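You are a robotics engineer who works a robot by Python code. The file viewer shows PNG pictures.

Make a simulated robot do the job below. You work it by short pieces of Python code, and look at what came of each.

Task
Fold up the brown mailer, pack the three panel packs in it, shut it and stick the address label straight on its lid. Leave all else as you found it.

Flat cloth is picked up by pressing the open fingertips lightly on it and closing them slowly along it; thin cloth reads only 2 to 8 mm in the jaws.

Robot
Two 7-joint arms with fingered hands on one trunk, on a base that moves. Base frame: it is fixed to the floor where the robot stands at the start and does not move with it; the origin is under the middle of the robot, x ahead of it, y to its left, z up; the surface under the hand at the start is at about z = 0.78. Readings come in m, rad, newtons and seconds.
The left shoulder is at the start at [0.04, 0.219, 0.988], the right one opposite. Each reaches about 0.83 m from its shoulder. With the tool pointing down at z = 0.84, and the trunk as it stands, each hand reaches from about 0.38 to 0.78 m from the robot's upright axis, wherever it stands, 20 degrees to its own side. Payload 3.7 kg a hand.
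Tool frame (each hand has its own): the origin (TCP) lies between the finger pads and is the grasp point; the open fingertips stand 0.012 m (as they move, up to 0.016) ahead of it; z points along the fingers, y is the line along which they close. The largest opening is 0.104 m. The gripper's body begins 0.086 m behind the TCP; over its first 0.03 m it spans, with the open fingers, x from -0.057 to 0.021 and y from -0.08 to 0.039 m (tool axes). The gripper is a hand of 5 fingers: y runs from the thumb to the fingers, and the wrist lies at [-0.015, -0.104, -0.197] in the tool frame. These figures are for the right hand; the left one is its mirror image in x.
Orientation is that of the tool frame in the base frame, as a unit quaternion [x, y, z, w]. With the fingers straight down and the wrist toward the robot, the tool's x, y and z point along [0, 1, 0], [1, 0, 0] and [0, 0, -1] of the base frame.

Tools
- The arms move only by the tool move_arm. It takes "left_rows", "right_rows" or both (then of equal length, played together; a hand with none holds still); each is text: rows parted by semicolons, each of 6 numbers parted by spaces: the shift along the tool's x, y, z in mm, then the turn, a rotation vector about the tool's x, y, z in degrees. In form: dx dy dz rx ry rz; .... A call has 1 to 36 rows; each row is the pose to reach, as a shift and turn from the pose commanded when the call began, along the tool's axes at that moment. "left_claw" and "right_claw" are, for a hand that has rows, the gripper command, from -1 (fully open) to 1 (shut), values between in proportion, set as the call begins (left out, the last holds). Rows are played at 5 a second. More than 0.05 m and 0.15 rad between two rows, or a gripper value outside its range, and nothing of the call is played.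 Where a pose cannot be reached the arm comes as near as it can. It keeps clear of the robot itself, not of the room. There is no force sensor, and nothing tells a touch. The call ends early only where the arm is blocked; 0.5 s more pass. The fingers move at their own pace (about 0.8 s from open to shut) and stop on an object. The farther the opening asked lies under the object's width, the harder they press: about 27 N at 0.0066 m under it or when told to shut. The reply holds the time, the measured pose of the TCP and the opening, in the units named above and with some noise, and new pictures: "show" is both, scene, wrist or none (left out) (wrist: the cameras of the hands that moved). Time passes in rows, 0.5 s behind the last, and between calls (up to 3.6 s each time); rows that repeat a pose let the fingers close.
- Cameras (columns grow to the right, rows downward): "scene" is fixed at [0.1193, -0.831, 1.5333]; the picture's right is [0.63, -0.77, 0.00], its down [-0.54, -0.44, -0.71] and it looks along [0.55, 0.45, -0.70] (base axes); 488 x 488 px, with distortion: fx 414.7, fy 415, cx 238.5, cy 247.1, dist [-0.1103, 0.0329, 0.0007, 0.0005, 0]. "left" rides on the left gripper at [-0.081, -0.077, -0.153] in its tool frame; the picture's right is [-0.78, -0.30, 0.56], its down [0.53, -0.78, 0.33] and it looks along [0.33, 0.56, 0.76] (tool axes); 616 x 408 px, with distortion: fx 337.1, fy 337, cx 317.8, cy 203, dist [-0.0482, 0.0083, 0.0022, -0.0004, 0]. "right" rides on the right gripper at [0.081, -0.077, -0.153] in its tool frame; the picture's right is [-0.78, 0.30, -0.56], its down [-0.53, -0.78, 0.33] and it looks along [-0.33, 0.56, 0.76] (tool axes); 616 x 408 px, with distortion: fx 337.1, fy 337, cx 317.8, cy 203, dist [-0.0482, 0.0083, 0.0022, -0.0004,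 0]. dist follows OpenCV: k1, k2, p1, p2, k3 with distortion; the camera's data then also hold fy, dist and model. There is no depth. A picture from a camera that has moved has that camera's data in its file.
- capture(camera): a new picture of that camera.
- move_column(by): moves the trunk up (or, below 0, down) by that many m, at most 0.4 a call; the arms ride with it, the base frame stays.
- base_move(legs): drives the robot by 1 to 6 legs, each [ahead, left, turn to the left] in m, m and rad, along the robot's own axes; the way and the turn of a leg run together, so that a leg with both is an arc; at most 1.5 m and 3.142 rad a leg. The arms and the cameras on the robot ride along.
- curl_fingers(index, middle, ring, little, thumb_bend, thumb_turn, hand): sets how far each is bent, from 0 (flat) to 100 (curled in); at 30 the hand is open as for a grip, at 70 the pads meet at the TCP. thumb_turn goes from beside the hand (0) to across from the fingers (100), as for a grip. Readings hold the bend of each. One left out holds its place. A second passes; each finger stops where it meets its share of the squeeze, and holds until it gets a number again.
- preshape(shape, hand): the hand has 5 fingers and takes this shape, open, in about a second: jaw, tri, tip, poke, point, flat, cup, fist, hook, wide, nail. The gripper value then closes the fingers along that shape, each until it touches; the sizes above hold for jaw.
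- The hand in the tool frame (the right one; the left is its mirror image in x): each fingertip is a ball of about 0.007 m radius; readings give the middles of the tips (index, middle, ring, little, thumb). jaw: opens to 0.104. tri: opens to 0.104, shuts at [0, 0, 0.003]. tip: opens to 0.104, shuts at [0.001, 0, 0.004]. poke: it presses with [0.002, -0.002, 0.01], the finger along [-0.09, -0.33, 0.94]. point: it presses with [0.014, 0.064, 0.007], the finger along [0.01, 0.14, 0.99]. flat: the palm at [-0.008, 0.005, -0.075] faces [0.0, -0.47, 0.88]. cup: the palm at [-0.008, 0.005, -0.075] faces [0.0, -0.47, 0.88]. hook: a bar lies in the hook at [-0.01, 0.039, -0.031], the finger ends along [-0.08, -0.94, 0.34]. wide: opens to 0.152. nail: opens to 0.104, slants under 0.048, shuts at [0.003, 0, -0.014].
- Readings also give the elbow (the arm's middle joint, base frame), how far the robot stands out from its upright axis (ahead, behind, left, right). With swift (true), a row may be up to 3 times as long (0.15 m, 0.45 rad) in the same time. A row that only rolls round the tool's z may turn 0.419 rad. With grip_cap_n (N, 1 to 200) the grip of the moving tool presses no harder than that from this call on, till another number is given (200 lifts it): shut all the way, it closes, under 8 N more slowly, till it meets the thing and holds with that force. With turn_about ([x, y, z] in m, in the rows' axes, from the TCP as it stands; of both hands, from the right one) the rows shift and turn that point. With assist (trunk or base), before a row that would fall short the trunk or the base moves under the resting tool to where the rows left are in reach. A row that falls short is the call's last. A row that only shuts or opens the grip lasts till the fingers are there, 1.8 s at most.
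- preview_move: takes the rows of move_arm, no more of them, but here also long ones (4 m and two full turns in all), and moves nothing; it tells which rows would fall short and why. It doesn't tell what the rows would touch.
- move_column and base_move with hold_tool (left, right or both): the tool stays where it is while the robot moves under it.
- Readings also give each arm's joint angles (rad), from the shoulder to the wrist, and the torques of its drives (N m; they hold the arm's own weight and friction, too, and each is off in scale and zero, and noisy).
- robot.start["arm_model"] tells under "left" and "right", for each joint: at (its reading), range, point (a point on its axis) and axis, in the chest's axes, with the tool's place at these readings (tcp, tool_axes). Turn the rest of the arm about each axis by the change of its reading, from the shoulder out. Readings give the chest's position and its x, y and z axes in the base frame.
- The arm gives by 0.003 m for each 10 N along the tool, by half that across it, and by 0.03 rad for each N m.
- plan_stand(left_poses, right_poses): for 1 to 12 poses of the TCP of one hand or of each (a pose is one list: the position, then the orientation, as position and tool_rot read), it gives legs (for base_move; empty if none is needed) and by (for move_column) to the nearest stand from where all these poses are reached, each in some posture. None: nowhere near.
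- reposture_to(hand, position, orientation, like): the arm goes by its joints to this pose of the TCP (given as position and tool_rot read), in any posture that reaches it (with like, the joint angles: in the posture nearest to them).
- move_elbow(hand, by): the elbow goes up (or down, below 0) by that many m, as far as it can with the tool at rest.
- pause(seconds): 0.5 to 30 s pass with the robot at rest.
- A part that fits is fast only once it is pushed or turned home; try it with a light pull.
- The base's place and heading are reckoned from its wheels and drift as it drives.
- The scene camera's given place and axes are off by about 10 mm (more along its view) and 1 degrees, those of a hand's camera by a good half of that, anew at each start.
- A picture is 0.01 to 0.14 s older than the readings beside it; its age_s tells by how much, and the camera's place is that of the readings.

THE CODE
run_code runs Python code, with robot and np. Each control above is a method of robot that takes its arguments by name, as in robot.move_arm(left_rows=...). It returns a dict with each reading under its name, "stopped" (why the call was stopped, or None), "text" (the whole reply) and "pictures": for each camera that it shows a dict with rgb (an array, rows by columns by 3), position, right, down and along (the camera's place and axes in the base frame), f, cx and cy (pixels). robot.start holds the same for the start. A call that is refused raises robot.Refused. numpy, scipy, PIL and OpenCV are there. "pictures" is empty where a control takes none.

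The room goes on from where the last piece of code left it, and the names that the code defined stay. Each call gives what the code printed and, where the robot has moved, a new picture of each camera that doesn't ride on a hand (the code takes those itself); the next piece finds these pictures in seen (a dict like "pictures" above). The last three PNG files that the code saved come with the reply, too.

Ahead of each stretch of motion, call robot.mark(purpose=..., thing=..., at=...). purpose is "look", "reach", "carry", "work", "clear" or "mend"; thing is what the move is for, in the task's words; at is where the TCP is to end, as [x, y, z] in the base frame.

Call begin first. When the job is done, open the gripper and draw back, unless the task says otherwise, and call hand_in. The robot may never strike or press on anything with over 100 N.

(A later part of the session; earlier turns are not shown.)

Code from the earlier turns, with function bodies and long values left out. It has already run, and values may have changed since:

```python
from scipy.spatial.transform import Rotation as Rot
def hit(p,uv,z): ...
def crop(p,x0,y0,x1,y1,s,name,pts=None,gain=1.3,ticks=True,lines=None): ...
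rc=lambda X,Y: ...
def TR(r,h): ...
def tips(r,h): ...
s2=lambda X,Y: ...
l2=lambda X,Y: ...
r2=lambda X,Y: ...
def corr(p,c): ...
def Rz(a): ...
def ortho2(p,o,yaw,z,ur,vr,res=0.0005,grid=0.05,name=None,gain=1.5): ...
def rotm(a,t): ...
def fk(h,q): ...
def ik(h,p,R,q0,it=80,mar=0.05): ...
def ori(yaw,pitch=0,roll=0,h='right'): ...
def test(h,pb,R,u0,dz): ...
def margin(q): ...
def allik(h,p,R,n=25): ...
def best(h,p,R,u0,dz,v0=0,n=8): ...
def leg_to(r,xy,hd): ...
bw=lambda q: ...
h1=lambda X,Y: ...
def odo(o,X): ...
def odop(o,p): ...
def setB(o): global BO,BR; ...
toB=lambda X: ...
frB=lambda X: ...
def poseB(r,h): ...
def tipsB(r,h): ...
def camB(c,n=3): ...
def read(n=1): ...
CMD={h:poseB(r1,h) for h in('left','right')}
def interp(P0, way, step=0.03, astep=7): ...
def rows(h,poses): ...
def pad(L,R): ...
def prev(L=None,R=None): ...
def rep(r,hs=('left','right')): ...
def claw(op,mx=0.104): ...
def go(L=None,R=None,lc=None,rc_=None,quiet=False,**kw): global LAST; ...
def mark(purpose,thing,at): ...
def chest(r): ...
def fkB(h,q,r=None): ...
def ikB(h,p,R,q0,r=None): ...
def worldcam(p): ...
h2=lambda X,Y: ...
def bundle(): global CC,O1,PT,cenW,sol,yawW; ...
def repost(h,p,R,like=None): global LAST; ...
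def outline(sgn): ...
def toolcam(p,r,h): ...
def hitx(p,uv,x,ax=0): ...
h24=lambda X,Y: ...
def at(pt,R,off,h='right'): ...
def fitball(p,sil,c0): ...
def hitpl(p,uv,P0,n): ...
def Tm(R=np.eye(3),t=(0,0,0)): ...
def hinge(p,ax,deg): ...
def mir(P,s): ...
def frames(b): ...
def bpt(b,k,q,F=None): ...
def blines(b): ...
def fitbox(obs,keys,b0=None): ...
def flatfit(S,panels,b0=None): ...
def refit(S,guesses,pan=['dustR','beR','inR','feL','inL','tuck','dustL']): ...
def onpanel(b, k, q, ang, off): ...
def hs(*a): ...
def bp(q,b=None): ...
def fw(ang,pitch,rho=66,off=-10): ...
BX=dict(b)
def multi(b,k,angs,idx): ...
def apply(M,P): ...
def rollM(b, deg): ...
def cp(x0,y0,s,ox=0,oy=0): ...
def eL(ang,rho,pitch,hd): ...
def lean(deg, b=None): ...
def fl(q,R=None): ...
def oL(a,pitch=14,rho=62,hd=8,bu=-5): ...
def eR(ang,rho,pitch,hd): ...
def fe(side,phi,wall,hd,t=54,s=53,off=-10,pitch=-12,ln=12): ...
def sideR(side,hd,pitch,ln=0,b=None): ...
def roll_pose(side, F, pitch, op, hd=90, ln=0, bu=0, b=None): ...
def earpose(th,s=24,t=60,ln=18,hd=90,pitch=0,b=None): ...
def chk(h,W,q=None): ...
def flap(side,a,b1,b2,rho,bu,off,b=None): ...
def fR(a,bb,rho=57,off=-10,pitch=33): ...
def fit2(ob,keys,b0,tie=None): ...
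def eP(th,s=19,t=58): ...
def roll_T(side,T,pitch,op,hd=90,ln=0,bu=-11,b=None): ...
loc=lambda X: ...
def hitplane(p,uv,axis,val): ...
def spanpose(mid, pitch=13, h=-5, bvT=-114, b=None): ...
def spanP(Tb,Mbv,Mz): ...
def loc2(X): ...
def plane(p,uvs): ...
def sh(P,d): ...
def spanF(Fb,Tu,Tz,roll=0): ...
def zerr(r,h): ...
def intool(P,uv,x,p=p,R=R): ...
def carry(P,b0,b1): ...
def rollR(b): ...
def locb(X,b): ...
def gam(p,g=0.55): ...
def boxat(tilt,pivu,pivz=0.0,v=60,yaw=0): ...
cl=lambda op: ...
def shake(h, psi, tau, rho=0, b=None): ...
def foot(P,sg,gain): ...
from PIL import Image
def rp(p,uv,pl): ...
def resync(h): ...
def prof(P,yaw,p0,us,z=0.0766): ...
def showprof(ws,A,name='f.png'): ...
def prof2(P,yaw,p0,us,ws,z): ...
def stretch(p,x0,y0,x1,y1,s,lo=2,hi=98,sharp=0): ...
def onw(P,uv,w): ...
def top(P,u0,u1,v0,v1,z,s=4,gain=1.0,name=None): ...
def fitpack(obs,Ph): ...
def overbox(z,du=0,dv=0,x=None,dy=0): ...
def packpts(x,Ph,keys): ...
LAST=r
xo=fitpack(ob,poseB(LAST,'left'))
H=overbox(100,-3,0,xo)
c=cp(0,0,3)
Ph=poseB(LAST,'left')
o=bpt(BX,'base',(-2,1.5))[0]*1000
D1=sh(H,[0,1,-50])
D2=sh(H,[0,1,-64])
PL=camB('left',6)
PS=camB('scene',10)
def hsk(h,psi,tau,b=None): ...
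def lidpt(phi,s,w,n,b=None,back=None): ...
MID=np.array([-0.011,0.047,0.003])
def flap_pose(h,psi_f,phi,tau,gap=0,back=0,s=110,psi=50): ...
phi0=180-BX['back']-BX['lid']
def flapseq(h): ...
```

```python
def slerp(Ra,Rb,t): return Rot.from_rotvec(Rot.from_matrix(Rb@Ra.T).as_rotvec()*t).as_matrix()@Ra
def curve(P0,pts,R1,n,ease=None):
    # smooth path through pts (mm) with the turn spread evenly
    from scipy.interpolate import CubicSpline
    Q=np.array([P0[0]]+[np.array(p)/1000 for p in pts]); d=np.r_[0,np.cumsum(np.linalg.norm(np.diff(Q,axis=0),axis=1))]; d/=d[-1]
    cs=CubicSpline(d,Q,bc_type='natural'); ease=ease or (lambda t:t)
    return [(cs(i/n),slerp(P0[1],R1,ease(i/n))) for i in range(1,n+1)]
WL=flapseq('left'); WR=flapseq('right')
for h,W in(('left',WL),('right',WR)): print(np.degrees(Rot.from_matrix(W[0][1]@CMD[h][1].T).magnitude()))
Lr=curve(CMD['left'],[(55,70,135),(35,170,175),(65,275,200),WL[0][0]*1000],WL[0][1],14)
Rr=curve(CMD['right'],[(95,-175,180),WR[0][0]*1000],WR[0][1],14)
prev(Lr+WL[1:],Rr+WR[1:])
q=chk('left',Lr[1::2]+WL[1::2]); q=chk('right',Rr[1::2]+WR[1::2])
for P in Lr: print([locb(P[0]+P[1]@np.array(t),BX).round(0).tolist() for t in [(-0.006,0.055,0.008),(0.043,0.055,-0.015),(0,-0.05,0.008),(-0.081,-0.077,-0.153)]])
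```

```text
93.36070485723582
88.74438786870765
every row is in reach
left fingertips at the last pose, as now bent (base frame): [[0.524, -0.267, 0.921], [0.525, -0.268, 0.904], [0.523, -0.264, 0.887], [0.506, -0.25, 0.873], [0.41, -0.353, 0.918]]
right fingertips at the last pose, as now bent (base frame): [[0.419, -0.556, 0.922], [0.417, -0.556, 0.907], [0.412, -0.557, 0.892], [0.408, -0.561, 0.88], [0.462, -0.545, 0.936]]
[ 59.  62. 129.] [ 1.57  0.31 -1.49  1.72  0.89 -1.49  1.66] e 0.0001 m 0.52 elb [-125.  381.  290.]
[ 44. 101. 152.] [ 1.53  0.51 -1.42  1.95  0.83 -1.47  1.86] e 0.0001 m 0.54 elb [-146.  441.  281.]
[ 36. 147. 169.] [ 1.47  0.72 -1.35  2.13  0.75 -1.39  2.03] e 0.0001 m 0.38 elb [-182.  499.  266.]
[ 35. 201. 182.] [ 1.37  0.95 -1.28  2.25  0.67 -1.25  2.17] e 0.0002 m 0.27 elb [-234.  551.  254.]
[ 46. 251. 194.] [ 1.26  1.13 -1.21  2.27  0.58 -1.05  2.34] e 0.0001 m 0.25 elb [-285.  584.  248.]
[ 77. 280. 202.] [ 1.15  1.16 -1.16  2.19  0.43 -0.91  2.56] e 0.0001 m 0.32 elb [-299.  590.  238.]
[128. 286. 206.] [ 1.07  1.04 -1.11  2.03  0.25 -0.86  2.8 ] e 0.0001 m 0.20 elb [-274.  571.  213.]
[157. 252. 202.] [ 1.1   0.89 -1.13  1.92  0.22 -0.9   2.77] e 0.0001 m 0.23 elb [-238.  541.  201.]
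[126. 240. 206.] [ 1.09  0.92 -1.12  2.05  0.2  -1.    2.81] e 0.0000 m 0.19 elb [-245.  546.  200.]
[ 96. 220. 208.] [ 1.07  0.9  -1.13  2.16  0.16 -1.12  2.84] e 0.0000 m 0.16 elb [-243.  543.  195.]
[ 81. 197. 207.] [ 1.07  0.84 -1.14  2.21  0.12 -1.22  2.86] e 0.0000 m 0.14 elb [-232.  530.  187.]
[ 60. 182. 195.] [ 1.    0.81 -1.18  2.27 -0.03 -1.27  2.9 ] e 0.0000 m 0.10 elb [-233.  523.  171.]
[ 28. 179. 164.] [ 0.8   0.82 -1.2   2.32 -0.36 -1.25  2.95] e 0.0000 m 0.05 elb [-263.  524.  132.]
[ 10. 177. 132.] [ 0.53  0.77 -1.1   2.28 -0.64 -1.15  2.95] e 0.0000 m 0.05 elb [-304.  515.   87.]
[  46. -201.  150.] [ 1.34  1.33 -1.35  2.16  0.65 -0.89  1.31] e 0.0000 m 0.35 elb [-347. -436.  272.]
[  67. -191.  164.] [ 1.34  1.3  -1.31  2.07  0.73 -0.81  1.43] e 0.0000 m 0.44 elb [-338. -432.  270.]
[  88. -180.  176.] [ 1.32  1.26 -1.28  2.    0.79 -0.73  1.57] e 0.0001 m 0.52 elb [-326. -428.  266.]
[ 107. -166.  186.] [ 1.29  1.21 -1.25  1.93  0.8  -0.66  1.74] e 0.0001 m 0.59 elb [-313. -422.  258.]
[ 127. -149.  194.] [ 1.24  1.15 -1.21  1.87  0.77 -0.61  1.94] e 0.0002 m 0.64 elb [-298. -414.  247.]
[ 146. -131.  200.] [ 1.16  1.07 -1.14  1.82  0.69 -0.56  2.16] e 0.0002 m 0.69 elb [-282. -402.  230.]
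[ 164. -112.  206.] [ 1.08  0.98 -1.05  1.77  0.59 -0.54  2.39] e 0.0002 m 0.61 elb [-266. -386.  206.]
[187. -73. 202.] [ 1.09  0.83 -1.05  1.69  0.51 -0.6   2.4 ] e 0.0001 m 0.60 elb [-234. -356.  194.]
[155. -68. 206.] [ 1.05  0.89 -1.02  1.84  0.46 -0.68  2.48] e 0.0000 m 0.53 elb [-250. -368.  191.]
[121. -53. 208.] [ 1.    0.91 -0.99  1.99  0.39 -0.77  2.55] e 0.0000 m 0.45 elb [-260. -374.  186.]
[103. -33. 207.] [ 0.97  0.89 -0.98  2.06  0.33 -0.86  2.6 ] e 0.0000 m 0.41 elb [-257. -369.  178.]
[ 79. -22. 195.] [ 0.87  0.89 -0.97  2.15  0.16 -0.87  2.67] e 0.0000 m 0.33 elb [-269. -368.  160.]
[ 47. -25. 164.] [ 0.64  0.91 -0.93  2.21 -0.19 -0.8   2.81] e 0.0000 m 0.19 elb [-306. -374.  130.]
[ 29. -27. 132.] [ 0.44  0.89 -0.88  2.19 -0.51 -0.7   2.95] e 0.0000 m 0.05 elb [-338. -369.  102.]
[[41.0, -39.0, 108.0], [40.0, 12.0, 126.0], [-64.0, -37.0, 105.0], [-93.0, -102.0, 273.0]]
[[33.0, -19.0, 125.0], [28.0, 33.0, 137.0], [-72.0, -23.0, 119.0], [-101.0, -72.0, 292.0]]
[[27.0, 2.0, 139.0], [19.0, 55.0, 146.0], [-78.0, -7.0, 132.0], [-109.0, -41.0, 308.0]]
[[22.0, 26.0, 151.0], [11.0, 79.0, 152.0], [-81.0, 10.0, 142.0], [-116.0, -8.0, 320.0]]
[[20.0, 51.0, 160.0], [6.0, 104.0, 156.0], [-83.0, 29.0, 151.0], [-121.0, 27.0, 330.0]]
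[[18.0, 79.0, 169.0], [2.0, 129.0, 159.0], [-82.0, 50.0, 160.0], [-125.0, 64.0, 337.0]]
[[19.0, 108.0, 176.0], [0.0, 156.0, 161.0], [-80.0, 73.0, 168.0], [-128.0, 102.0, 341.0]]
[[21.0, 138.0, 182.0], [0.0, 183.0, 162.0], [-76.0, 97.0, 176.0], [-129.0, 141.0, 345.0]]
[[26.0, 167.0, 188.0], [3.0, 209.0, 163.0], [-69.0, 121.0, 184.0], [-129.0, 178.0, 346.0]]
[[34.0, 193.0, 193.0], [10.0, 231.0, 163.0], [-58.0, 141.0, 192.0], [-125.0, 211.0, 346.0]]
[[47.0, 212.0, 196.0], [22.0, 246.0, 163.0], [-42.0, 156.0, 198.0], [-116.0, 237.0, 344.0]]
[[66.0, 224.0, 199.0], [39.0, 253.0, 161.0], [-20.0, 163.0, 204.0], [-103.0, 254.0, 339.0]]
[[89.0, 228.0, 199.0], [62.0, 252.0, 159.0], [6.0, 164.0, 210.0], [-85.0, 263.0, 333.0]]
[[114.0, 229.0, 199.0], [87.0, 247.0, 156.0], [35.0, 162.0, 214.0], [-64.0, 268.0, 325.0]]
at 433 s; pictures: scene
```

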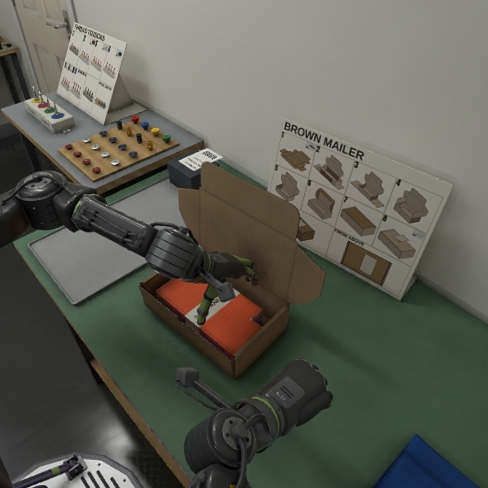

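```python
def hsk(h,psi,tau,rho=0,b=None):
    b=b or BX; s=1 if h=='right' else -1; p=np.radians(psi)
    z=np.array([np.cos(p),s*np.sin(p),0]); y=np.array([np.sin(p),-s*np.cos(p),0]); x=np.cross(y,z)
    return Rz(np.radians(b['yaw']))@rotm([0,1,0],np.radians(tau))@np.c_[x,y,z]@rotm([0,0,1],-s*np.radians(rho))
IND=np.array([0.006,0.047,0.003])
def flap_pose(h,psi_f,phi,tau,gap=0,back=0,s=112,psi=50,rho=28):
    sg=-1 if h=='right' else 1; a=np.radians(psi_f); fd=np.array([-np.sin(np.radians(psi)),-np.cos(np.radians(psi))]); pn=np.array([fd[1],-fd[0]]); par=90-psi
    if psi_f<par: q=69.5*np.array([np.cos(a),np.sin(a)])-(9+gap)*pn+(19.5-back)*fd
    else:
        d=50-6*(psi_f-par)/(97-par); q=d*np.array([np.cos(a),np.sin(a)])+(9+gap)*np.array([np.sin(a),-np.cos(a)])-back*fd
    return at(lidpt(phi,s,sg*(126.5+q[0]),q[1]),hsk(h,psi,tau,rho),IND,h)
def flapseq(h):
    W=[flap_pose(h,0,phi0,22,gap=10,back=45),flap_pose(h,0,phi0,22,gap=7)]
    W+=[flap_pose(h,a,phi0-a/97*8,22) for a in (8,20,35,50,65,80,97)]
    W+=[flap_pose(h,97,f,22-(phi0-8-f)*0.1) for f in (80,70,60,52,44)]
    return W
WL=flapseq('left'); WR=flapseq('right')
print(WR[0][1].round(2),WL[0][1].round(2))
Lr=curve(CMD['left'],[(55,70,135),(40,170,172),(70,268,192),WL[0][0]*1000],WL[0][1],12)
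Rr=curve(CMD['right'],[(95,-175,172),WR[0][0]*1000],WR[0][1],12)
prev(Lr+WL[1:],Rr+WR[1:])
q=chk('left',Lr[2::3]+WL[1::2]); q=chk('right',Rr[2::3]+WR[1::2])
T5=[(0.006,0.047,0.003),(-0.011,0.047,0.004),(-0.028,0.048,0),(-0.043,0.047,-0.017),(0,-0.047,0.003)]
def inlid(X,phi):
    o=lidpt(phi,0,0,0); A=np.array([lidpt(phi,1000,0,0)-o,lidpt(phi,0,1000,0)-o,lidpt(phi,0,0,1000)-o]); return A@(X-o)*1000
for i,ph in((0,phi0),(1,phi0),(4,phi0-3),(8,phi0-8),(13,44)):
    P=WR[i]; print(i,[inlid(P[0]+P[1]@np.array(t),ph).round(0).tolist() for t in T5],[round((P[0]+P[1]@np.array(t))[2]*1000) for t in T5])
```

```text
[[-0.03  0.85  0.52]
 [ 0.3  -0.49  0.82]
 [ 0.95  0.18 -0.24]] [[-0.03  0.75  0.66]
 [ 0.3   0.64 -0.71]
 [-0.95  0.18 -0.24]]
every row is in reach
left fingertips at the last pose, as now bent (base frame): [[0.523, -0.269, 0.913], [0.525, -0.265, 0.897], [0.525, -0.256, 0.882], [0.512, -0.237, 0.871], [0.407, -0.342, 0.873]]
right fingertips at the last pose, as now bent (base frame): [[0.417, -0.56, 0.903], [0.417, -0.565, 0.889], [0.413, -0.571, 0.875], [0.411, -0.578, 0.864], [0.458, -0.543, 0.917]]
[ 49.  88. 145.] [ 1.56  0.45 -1.47  1.91  0.79 -1.45  1.76] e 0.0000 m 0.55 elb [-139.  425.  286.]
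[ 40. 168. 171.] [ 1.44  0.83 -1.39  2.21  0.59 -1.27  1.99] e 0.0000 m 0.31 elb [-205.  525.  262.]
[ 57. 251. 192.] [ 1.25  1.15 -1.29  2.25  0.33 -0.92  2.25] e 0.0000 m 0.26 elb [-290.  587.  247.]
[122. 291. 174.] [ 0.95  1.08 -1.16  1.99 -0.2  -0.68  2.77] e 0.0001 m 0.23 elb [-293.  577.  199.]
[151. 257. 170.] [ 1.    0.94 -1.18  1.89 -0.19 -0.71  2.72] e 0.0001 m 0.29 elb [-257.  550.  185.]
[120. 245. 174.] [ 0.97  0.97 -1.18  2.02 -0.2  -0.81  2.72] e 0.0000 m 0.28 elb [-267.  556.  185.]
[ 90. 225. 176.] [ 0.95  0.96 -1.19  2.14 -0.22 -0.93  2.71] e 0.0000 m 0.29 elb [-268.  555.  180.]
[ 75. 202. 175.] [ 0.94  0.91 -1.21  2.18 -0.24 -1.03  2.69] e 0.0000 m 0.31 elb [-259.  544.  171.]
[ 55. 186. 164.] [ 0.89  0.88 -1.23  2.23 -0.33 -1.1   2.7 ] e 0.0000 m 0.28 elb [-259.  537.  157.]
[ 24. 184. 135.] [ 0.77  0.89 -1.27  2.27 -0.54 -1.13  2.77] e 0.0001 m 0.23 elb [-279.  539.  138.]
[  8. 182. 105.] [ 0.67  0.88 -1.31  2.25 -0.72 -1.12  2.84] e 0.0000 m 0.16 elb [-293.  538.  122.]
[  60. -195.  157.] [ 1.32  1.33 -1.34  2.11  0.64 -0.75  1.36] e 0.0002 m 0.41 elb [-347. -436.  270.]
[  95. -175.  172.] [ 1.26  1.27 -1.3   1.97  0.64 -0.55  1.59] e 0.0000 m 0.54 elb [-331. -429.  260.]
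[ 128. -149.  176.] [ 1.11  1.16 -1.18  1.85  0.47 -0.39  1.93] e 0.0001 m 0.66 elb [-307. -415.  231.]
[ 159. -118.  174.] [ 0.87  0.96 -0.93  1.71  0.23 -0.29  2.24] e 0.0000 m 0.76 elb [-283. -383.  171.]
[182. -79. 170.] [ 0.91  0.82 -0.95  1.64  0.2  -0.34  2.22] e 0.0001 m 0.78 elb [-253. -355.  158.]
[150. -74. 174.] [ 0.83  0.87 -0.89  1.8   0.15 -0.42  2.25] e 0.0000 m 0.72 elb [-272. -366.  152.]
[116. -59. 176.] [ 0.74  0.89 -0.84  1.94  0.09 -0.52  2.29] e 0.0000 m 0.57 elb [-288. -371.  143.]
[ 97. -39. 175.] [ 0.7   0.87 -0.83  2.02  0.04 -0.6   2.3 ] e 0.0000 m 0.49 elb [-289. -365.  133.]
[ 75. -28. 164.] [ 0.61  0.85 -0.8   2.09 -0.07 -0.64  2.34] e 0.0000 m 0.42 elb [-303. -362.  117.]
[ 44. -31. 135.] [ 0.41  0.85 -0.72  2.15 -0.28 -0.58  2.42] e 0.0002 m 0.36 elb [-340. -363.   94.]
[ 28. -32. 105.] [ 0.24  0.81 -0.65  2.13 -0.47 -0.5   2.48] e 0.0002 m 0.38 elb [-370. -354.   72.]
0 [[112.0, -228.0, 2.0], [96.0, -232.0, -1.0], [81.0, -241.0, -1.0], [69.0, -258.0, 8.0], [80.0, -176.0, 74.0]] [187, 171, 156, 146, 165]
1 [[112.0, -191.0, -25.0], [96.0, -196.0, -28.0], [81.0, -204.0, -28.0], [69.0, -221.0, -19.0], [80.0, -140.0, 47.0]] [184, 167, 152, 142, 161]
4 [[112.0, -174.0, 20.0], [96.0, -179.0, 18.0], [81.0, -187.0, 19.0], [69.0, -204.0, 29.0], [83.0, -123.0, 94.0]] [189, 173, 158, 148, 167]
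8 [[112.0, -130.0, 45.0], [96.0, -134.0, 44.0], [80.0, -143.0, 46.0], [70.0, -160.0, 57.0], [90.0, -79.0, 120.0]] [188, 171, 156, 146, 165]
13 [[112.0, -130.0, 45.0], [99.0, -134.0, 55.0], [89.0, -143.0, 66.0], [88.0, -160.0, 81.0], [145.0, -79.0, 116.0]] [122, 105, 90, 79, 93]
at 433 s; pictures: scene
```

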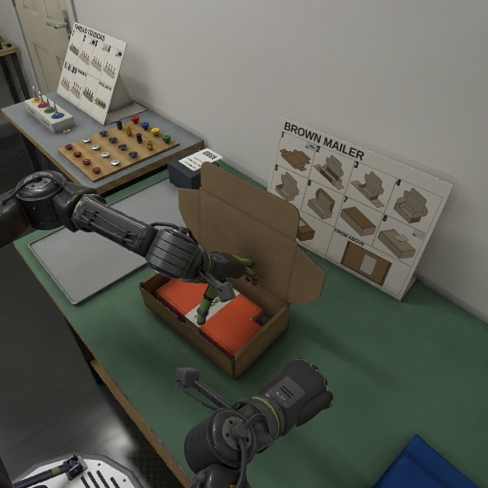

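```python
def flapseq(h):
    W=[flap_pose(h,0,phi0,26,gap=10,back=45),flap_pose(h,0,phi0,26,gap=7)]
    W+=[flap_pose(h,a,phi0-a/97*8,26) for a in (8,20,35,50,65,80,97)]
    W+=[flap_pose(h,97,f,26+(phi0-8-f)*0.22) for f in (80,70,60,52,44)]
    return W
WL=flapseq('left'); WR=flapseq('right')
mark('reach','side flaps of the lid',WR[1][0])
r=robot.preshape(shape='jaw',hand='right'); LAST=r; print(r['stopped'],zerr(r,'right'),zerr(r,'left'))
if np.abs(zerr(r,'right')).max()>4: resync('right')
if np.abs(zerr(r,'left')).max()>4: resync('left')
Lr=curve(CMD['left'],[(55,70,135),(40,170,172),(70,268,186),WL[0][0]*1000],WL[0][1],12)+interp(WL[0],[(WL[1][0],WL[1][1],2)])
Rr=curve(CMD['right'],[(95,-175,168),WR[0][0]*1000],WR[0][1],12)+interp(WR[0],[(WR[1][0],WR[1][1],2)])
prev(Lr,Rr)
r=go(L=Lr,R=Rr,lc=cl(0.08),rc_=claw(0.08),grip_cap_n=200)
print(r['left_fingertips'],r['right_fingertips'])
PL=camB('left',6);PS=camB('scene',10);PR=camB('right',6)
a=crop(gam(PL),0,0,616,408,1.6,None,gain=1.0,lines=blines(BX)); b=crop(gam(PR),0,0,616,408,1.6,None,gain=1.0,lines=blines(BX))
Image.fromarray(hs(a,b)).save('l.png')
crop(gam(PS),100,130,360,400,4.5,'s.png',gain=1.0)
```

```text
None [-0.646 -1.879  0.246] [-1.087 -0.209  0.246]
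every row is in reach
left fingertips at the last pose, as now bent (base frame): [[0.678, -0.215, 0.973], [0.677, -0.211, 0.957], [0.675, -0.202, 0.942], [0.661, -0.182, 0.933], [0.557, -0.288, 0.95]]
right fingertips at the last pose, as now bent (base frame): [[0.652, -0.621, 0.97], [0.65, -0.626, 0.953], [0.645, -0.63, 0.937], [0.631, -0.646, 0.929], [0.56, -0.555, 0.951]]
left p [150.1 257.6 172.2] err [-0.3  0.8 -0.9] [ 0.1 -0.  -0.1] open 0.0798 q [ 1.03  0.95 -1.17  1.9  -0.03 -0.73  2.62] elb [-258.  557.  193.]
   tips [[189.6, 283.5, 183.2], [187.5, 287.8, 165.8], [184.0, 296.6, 152.4], [174.0, 311.5, 142.0], [115.1, 225.4, 165.1]] tq [12.4  6.3  4.7  2.6 -0.9  0.1 -0.2]
right p [181.1 -78.8 172.4] err [-0.4  0.5 -0.7] [ 0.1 -0.3 -0.1] open 0.0794 q [ 0.96  0.84 -0.99  1.66  0.35 -0.41  2.13] elb [-252. -357.  174.]
   tips [[223.8, -96.3, 183.5], [223.6, -101.8, 166.7], [222.3, -110.1, 152.4], [211.8, -124.0, 142.3], [141.4, -52.9, 165.4]] tq [14.1  3.6  6.9  2.5 -0.4  0.7 -0. ]
[[-0.0063, 0.0479, 0.004], [0.0117, 0.0469, 0.0045], [0.0274, 0.0482, -0.0002], [0.0426, 0.0488, -0.0143], [0.0004, -0.048, 0.0023]] [[0.0065, 0.0467, 0.0043], [-0.0111, 0.0471, 0.0044], [-0.0273, 0.0483, 0.0009], [-0.0415, 0.0447, -0.013], [-0.0001, -0.0479, 0.003]]
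at 437 s; pictures: scene, l.png, s.png
```

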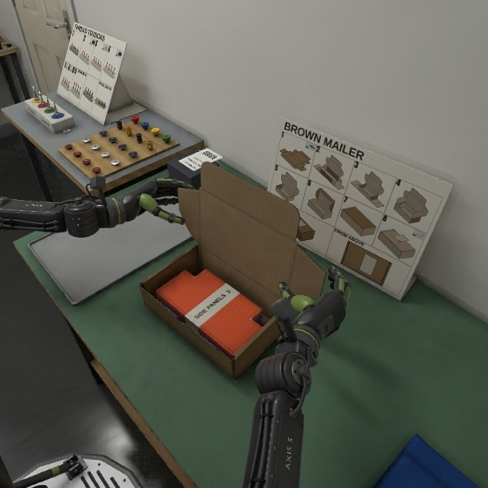

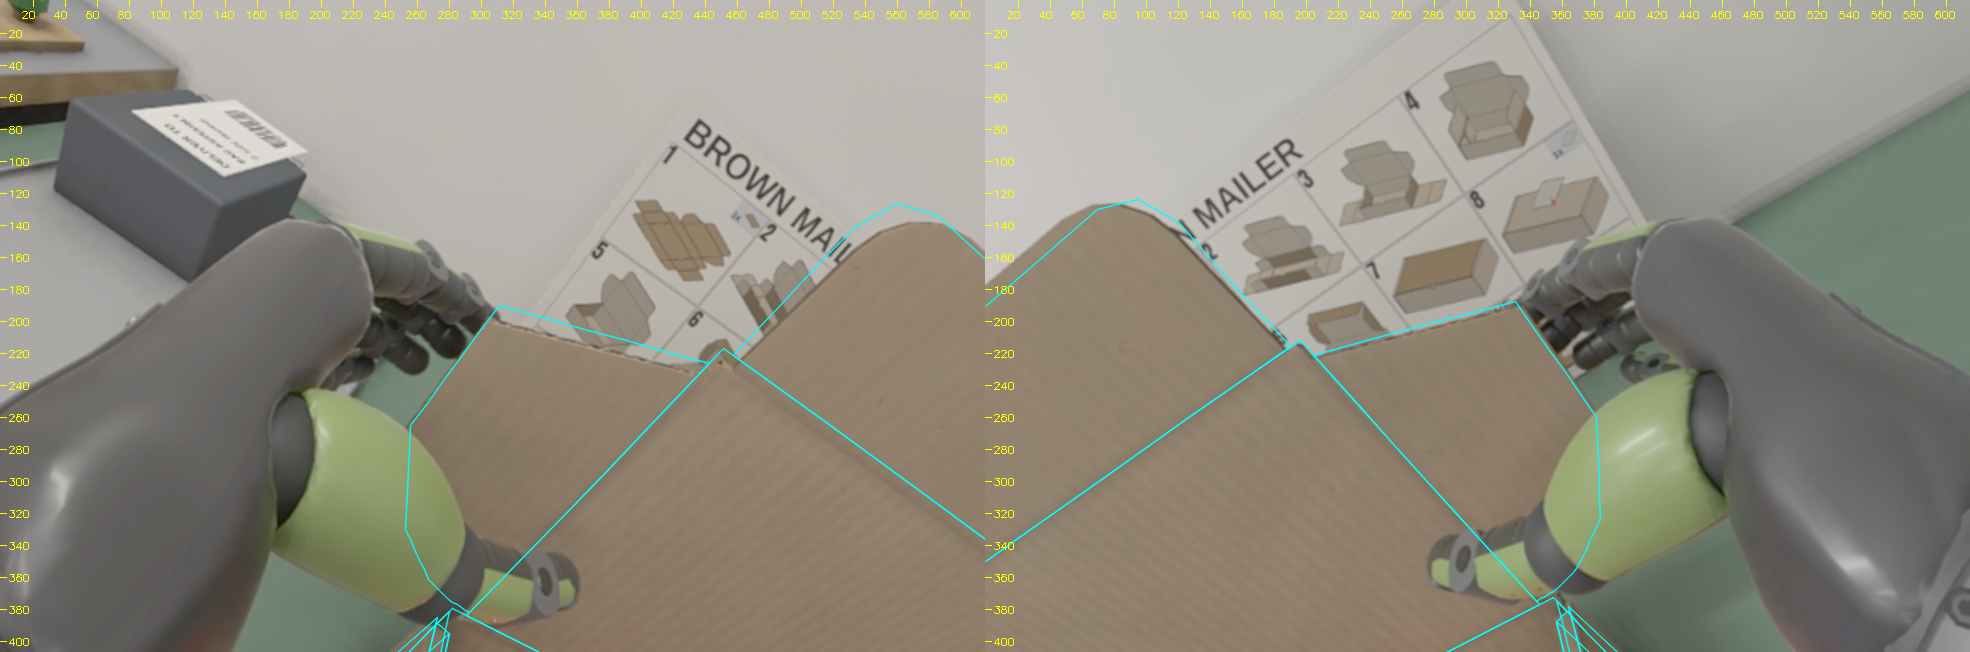

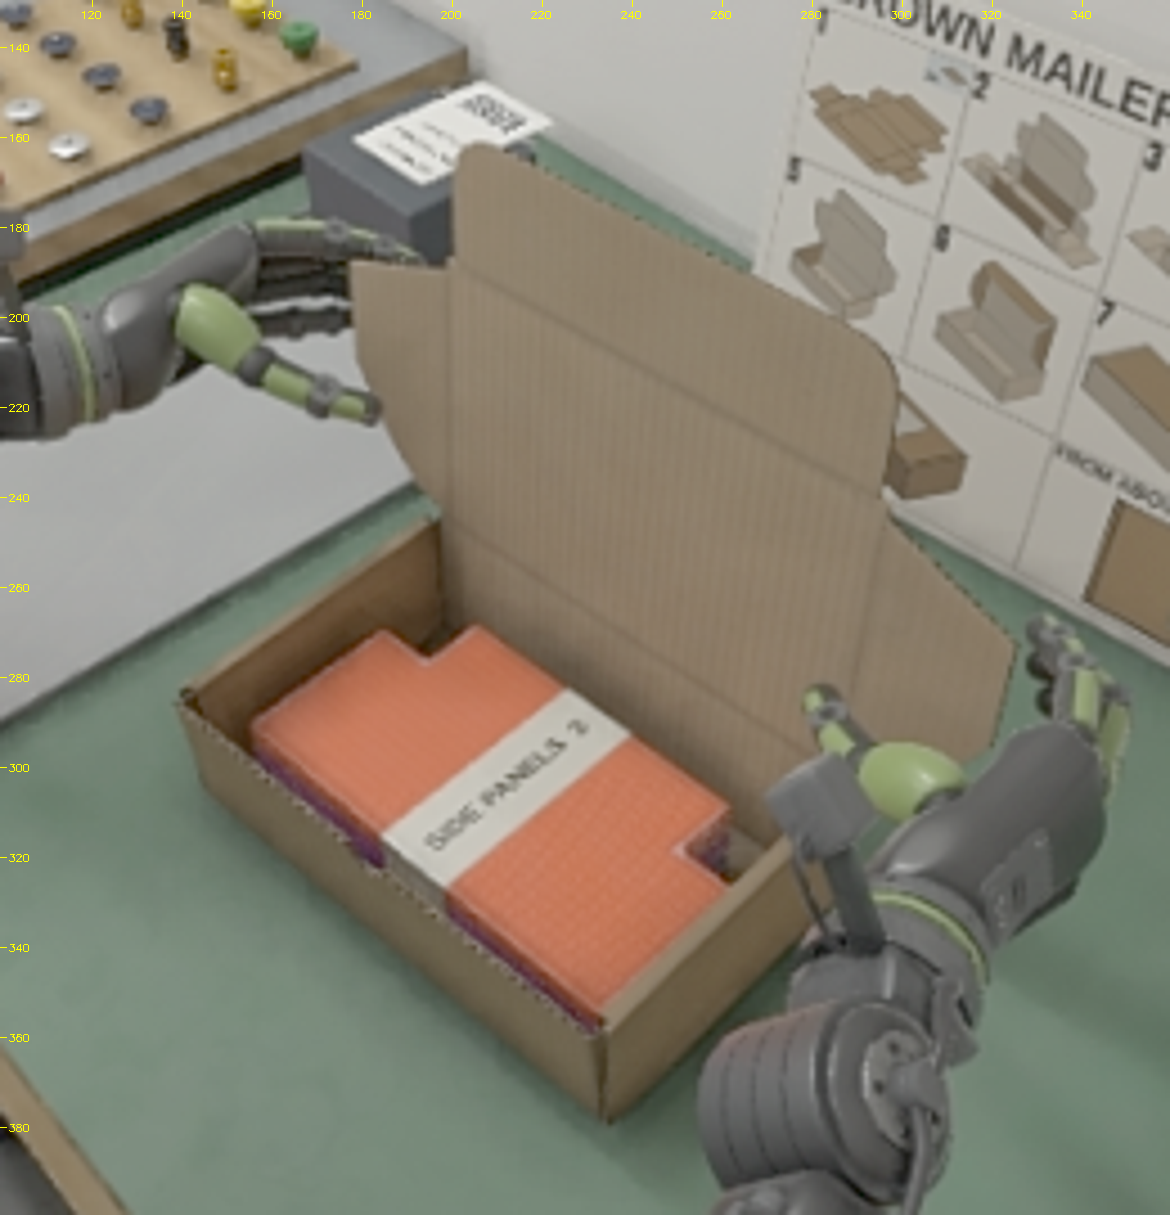

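```python
mark('work','side flaps of the lid',WR[8][0])
r=go(L=WL[2:6],R=WR[2:6])
def look3(ln=True,sbox=(100,130,360,400),s=4):
    global PL,PS,PR
    PL=camB('left',6);PS=camB('scene',10);PR=camB('right',6)
    L_=blines(BX) if ln else None
    a=crop(gam(PL),0,0,616,408,1.6,None,gain=1.0,lines=L_); b=crop(gam(PR),0,0,616,408,1.6,None,gain=1.0,lines=L_)
    Image.fromarray(hs(a,b)).save('l.png')
    a=crop(gam(PS),*sbox,min(s,1000/(sbox[2]-sbox[0])),None,gain=1.0); b=crop(gam(PS),*sbox,min(s,1000/(sbox[2]-sbox[0])),None,gain=1.0,lines=L_)
    Image.fromarray(hs(a,b) if ln else a).save('s.png')
BX.update(dustL=50,dustR=50,lid=2)
look3()
```

```text
left p [ 87.4 227.2 180.9] err [-1.4  2.7  1.9] [ 0.  -0.1  0.1] open 0.081 q [ 0.98  0.97 -1.18  2.16 -0.08 -0.96  2.66] elb [-269.  558.  190.]
   tips [[128.1, 254.5, 192.1], [124.8, 257.6, 174.5], [121.3, 266.3, 161.0], [111.2, 281.2, 150.6], [52.6, 194.8, 173.8]] tq [11.5  2.4  3.8  3.6 -0.9  0.7 -0.3]
right p [115.2 -61.  181.9] err [ 0.  -2.1  2.9] [ 0.1 -0.4 -0.4] open 0.081 q [ 0.82  0.92 -0.89  1.96  0.21 -0.58  2.26] elb [-284. -377.  165.]
   tips [[158.6, -79.0, 193.6], [157.5, -84.1, 176.3], [156.2, -92.5, 162.0], [145.6, -106.3, 151.9], [75.5, -34.8, 174.8]] tq [11.2  2.5  4.4  3.2 -0.2  1.  -0.1]
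at 439 s; pictures: scene, l.png, s.png
```

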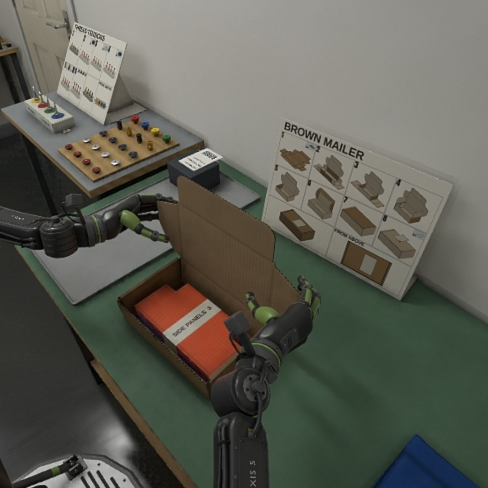

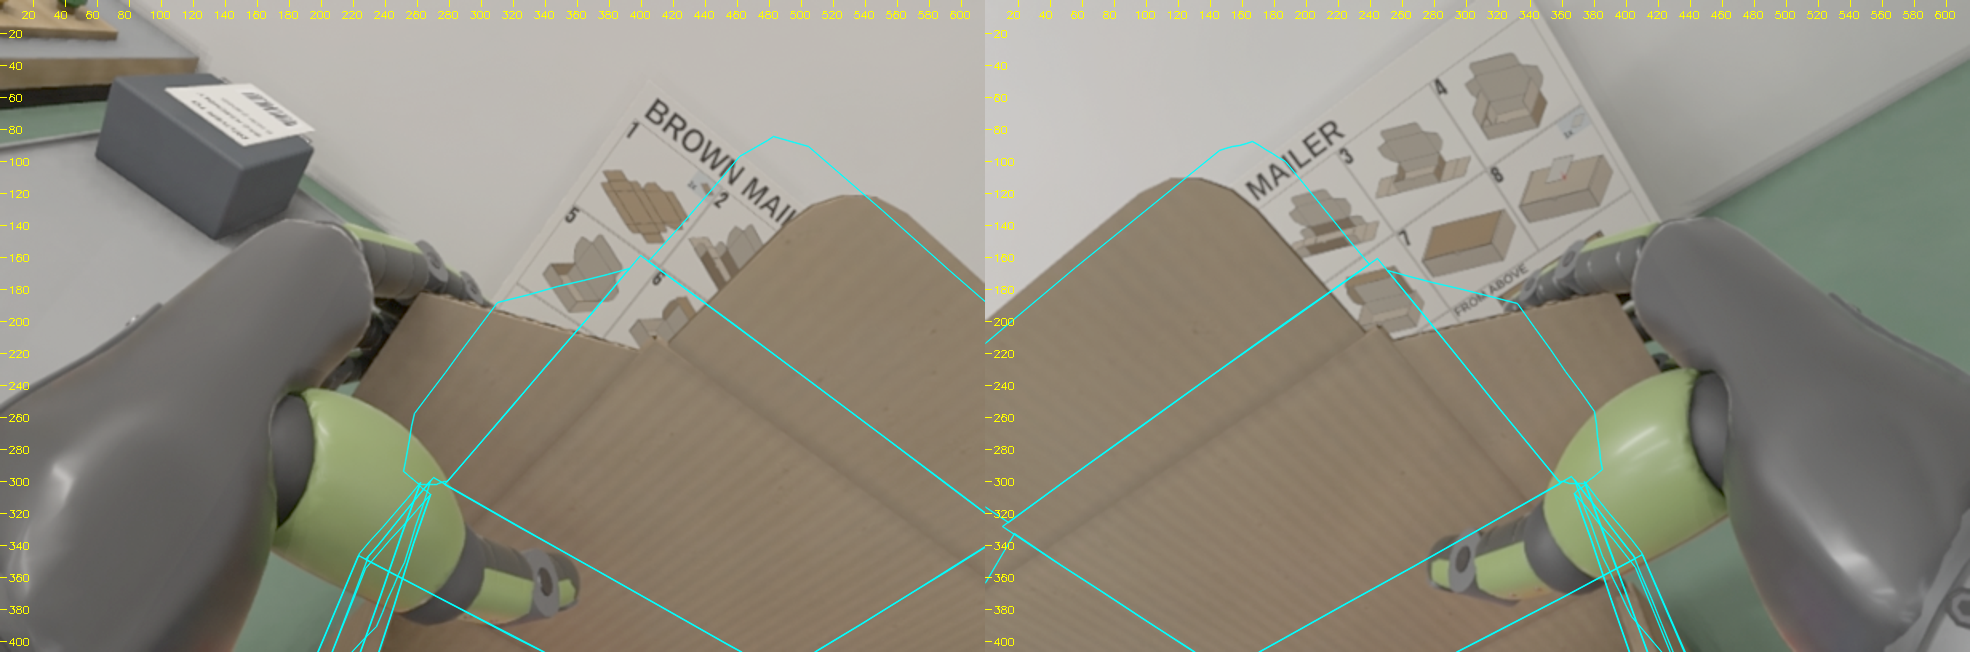

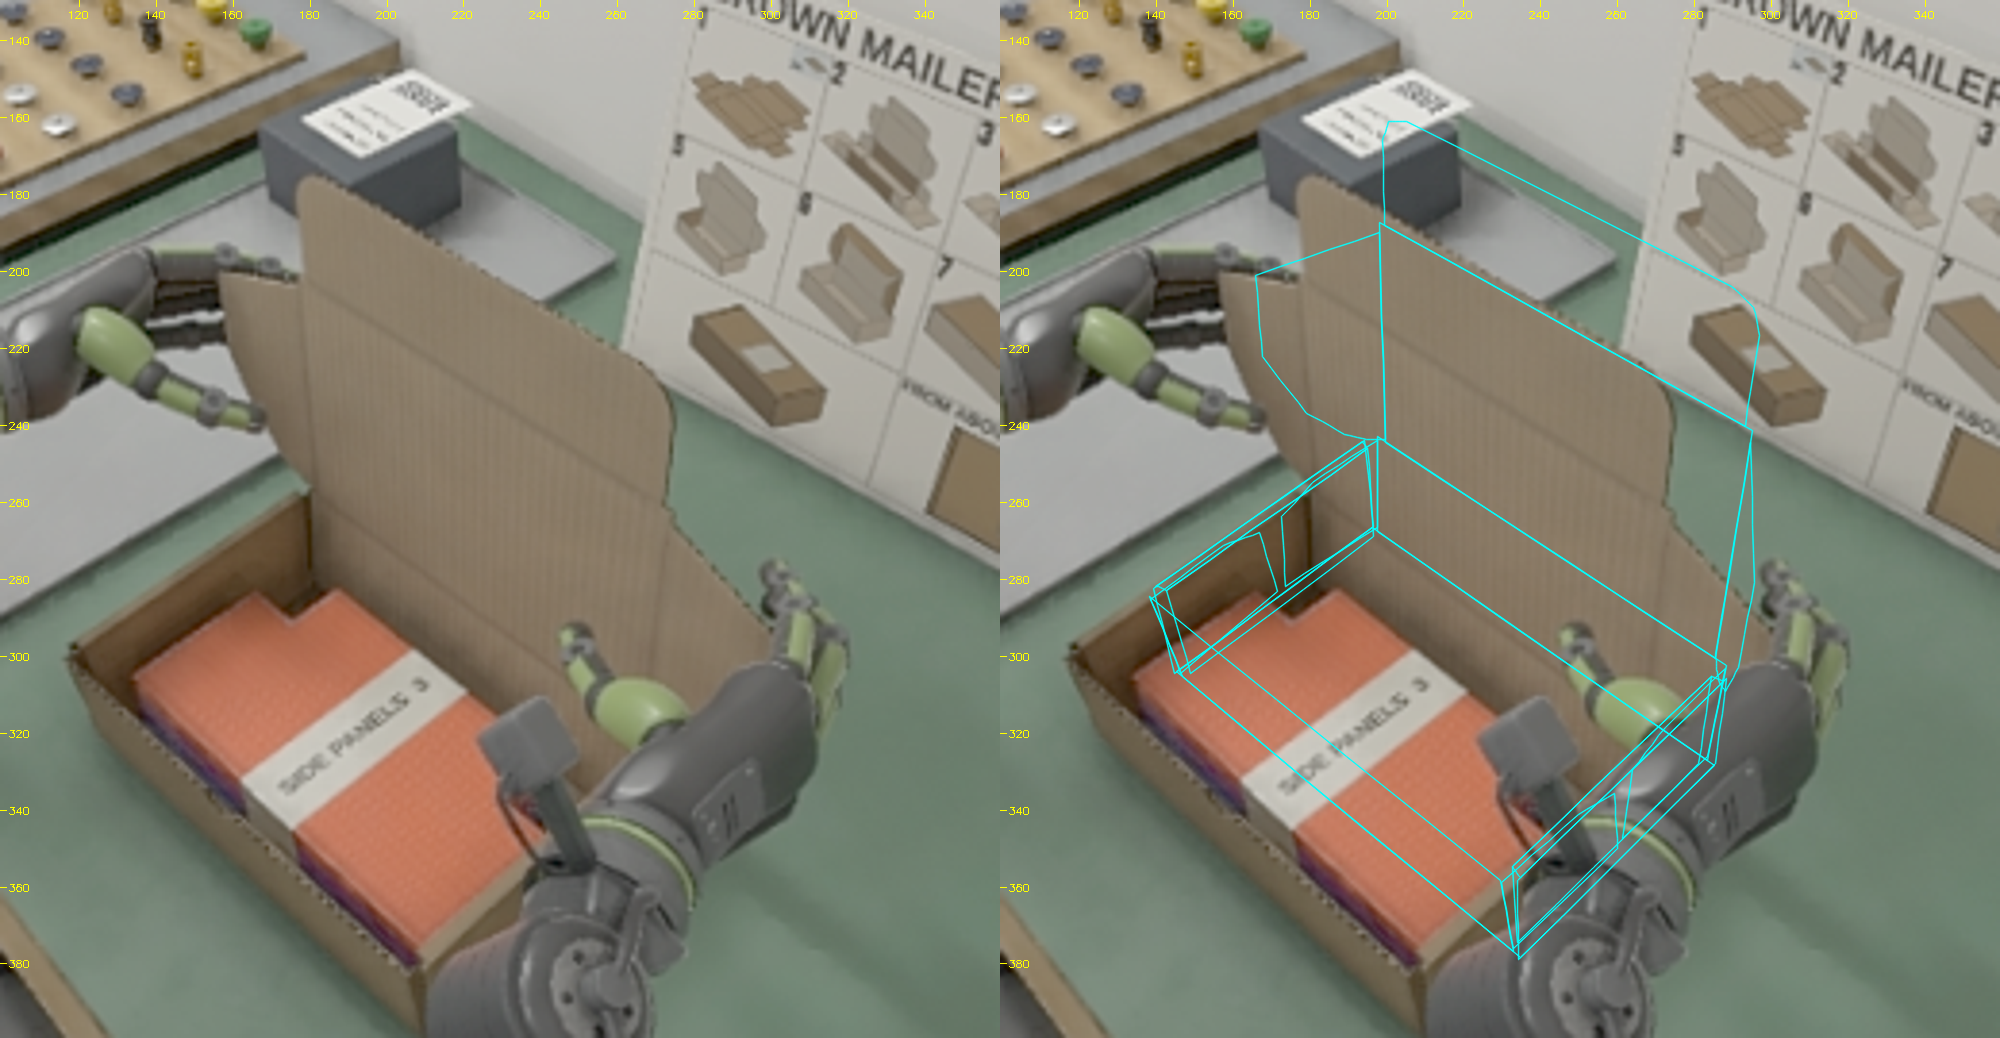

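```python
cS=cp(100,130,1000/260); cL=cp(0,0,1.6); cR=cp(0,0,1.6,985)
ob=[(PS,'front',(-158.5,134),cS(68,657)),(PS,'base',(-82,139,-3),cS(97,735)),(PS,'inL',(78,222),cS(307,492)),(PS,'lid',(317,126.5),cS(298,280)),(PS,'lid',(317,-126.5),cS(667,506)),(PS,'dustL',(286,196),cS(220,273)),
 (PL,'lid',(317,126.5),cL(652,336)),(PL,'dustL',(286,196),cL(420,294)),(PL,'dustL',(310,130),cL(640,349)),(PR,'lid',(317,-126.5),cR(1378,325)),(PR,'dustR',(286,-196),cR(1618,294)),(PR,'dustR',(310,-130),cR(1392,338))]
B1=fit2(ob,['u','v','yaw','lid','dustL','dustR'],dict(BX,u=15,dustL=8,dustR=8))
B2=fit2(ob,['u','v','yaw','lid','dustL','dustR','back'],B1)
BX.update(B1)
for h,k,sg in(('left','dustL',1),('right','dustR',-1)):
    P=poseB(LAST,h)
    for q in((286,196),(257,196),(229,196),(270,126.5)):
        X=bpt(BX,k,(q[0],sg*q[1]))[0]; print(h,q,(P[1].T@(X-P[0])*1000).round(0))
a=crop(gam(PL),190,120,440,400,3.6,None,gain=1.1,lines=blines(BX)); b=crop(gam(PR),200,120,450,400,3.6,None,gain=1.1,lines=blines(BX))
Image.fromarray(hs(a,b)).save('l.png')
```

```text
{'u': 21.9, 'v': 73.1, 'yaw': 4.8, 'lid': 5.0, 'dustL': 5.3, 'dustR': 8.1} res [0.0, -0.3, 0.9, -0.2, -1.6, 1.9, -1.4, -0.7, 0.1, 0.8, -3.0, 1.0, 9.6, 0.2, 3.7, -0.1, 2.4, -1.8, -4.9, 0.9, -6.8, 0.4, 0.1, -0.8]
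{'u': 22.1, 'v': 73.1, 'yaw': 4.8, 'lid': 19.1, 'dustL': 5.3, 'dustR': 7.7, 'back': 74.2} res [0.1, -0.3, 1.0, -0.2, -1.6, 1.9, -0.1, -0.3, 1.2, 1.0, -0.9, 1.1, 4.9, 1.0, 3.3, 0.0, -1.9, -1.6, -1.0, 1.7, -7.2, 0.5, 3.7, -0.6]
left (286, 196) [ -9.  34. -40.]
left (257, 196) [ 19.  30. -32.]
left (229, 196) [ 45.  27. -25.]
left (270, 126.5) [-15.  -3.  20.]
right (286, 196) [  6.  32. -49.]
right (257, 196) [-22.  28. -41.]
right (229, 196) [-49.  24. -34.]
right (270, 126.5) [12. -2. 14.]
at 439 s; pictures: l.png
```

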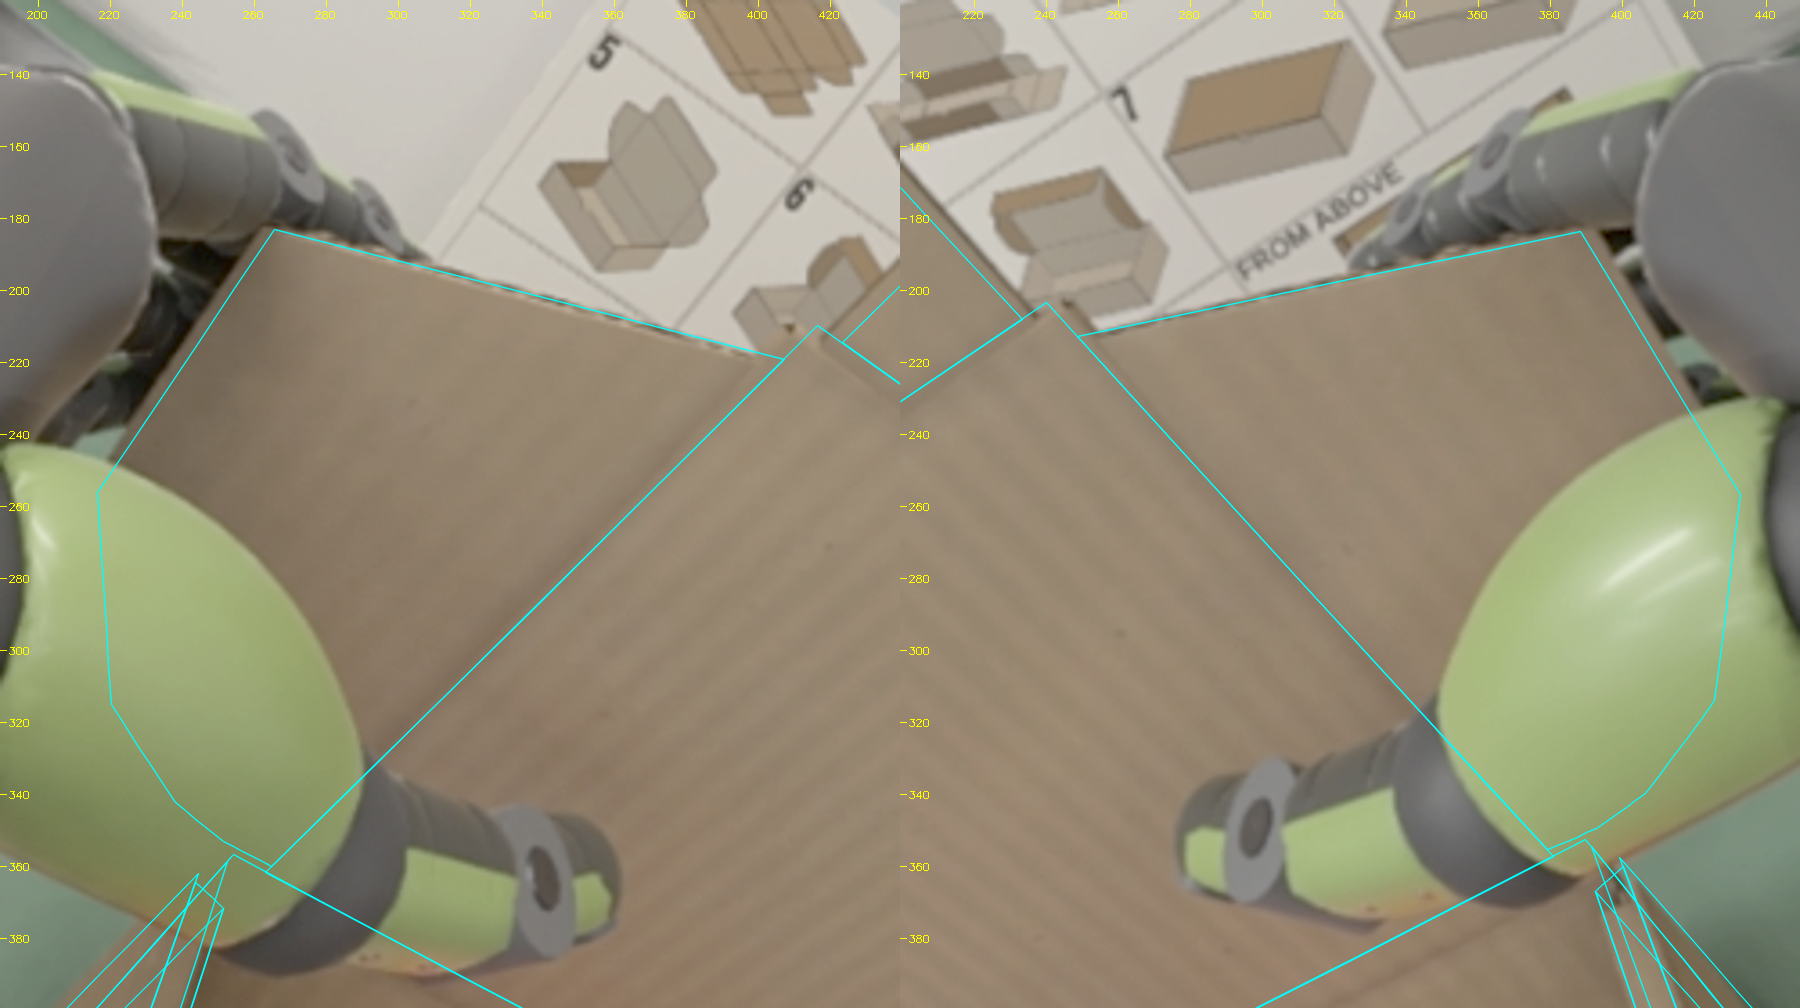

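```python
mark('mend','side flaps of the lid',CMD['right'][0])
for h in('right','left'):
    r=robot.curl_fingers(index=0,middle=0,ring=0,little=0,hand=h); LAST=r; print(h,r['stopped'],r[h+'_bend'],r[h+'_fingertips'])
print(zerr(r,'left'),zerr(r,'right'),r['right_bend'],r['right_fingertips'])
look3()
a=crop(gam(PL),150,60,440,330,3.3,None,gain=1.1); b=crop(gam(PR),200,60,490,330,3.3,None,gain=1.1)
Image.fromarray(hs(a,b)).save('l2.png')
```

```text
right None [4.0, 9.0, 3.0, 20.0, 33.0, 100.0] [[0.0119, 0.0917, -0.0189], [-0.0113, 0.0938, -0.0111], [-0.0334, 0.0946, -0.0229], [-0.049, 0.0653, -0.0246], [-0.0005, -0.0493, 0.0026]]
left None [8.0, 9.0, 5.0, 21.0, 33.0, 100.0] [[-0.011, 0.0894, -0.0157], [0.0103, 0.0942, -0.0106], [0.0323, 0.0916, -0.0204], [0.0486, 0.0614, -0.023], [0.0004, -0.048, 0.0023]]
[-1.289  0.369 -0.31 ] [1.196 0.297 0.59 ] [0.0, 1.0, 0.0, 0.0, 21.0, 100.0] [[0.0117, 0.0961, -0.0237], [-0.0111, 0.1058, -0.0193], [-0.0337, 0.0974, -0.0238], [-0.0535, 0.0765, -0.0374], [-0.0002, -0.0483, 0.0026]]
at 441 s; pictures: scene, l.png, s.png, l2.png
```

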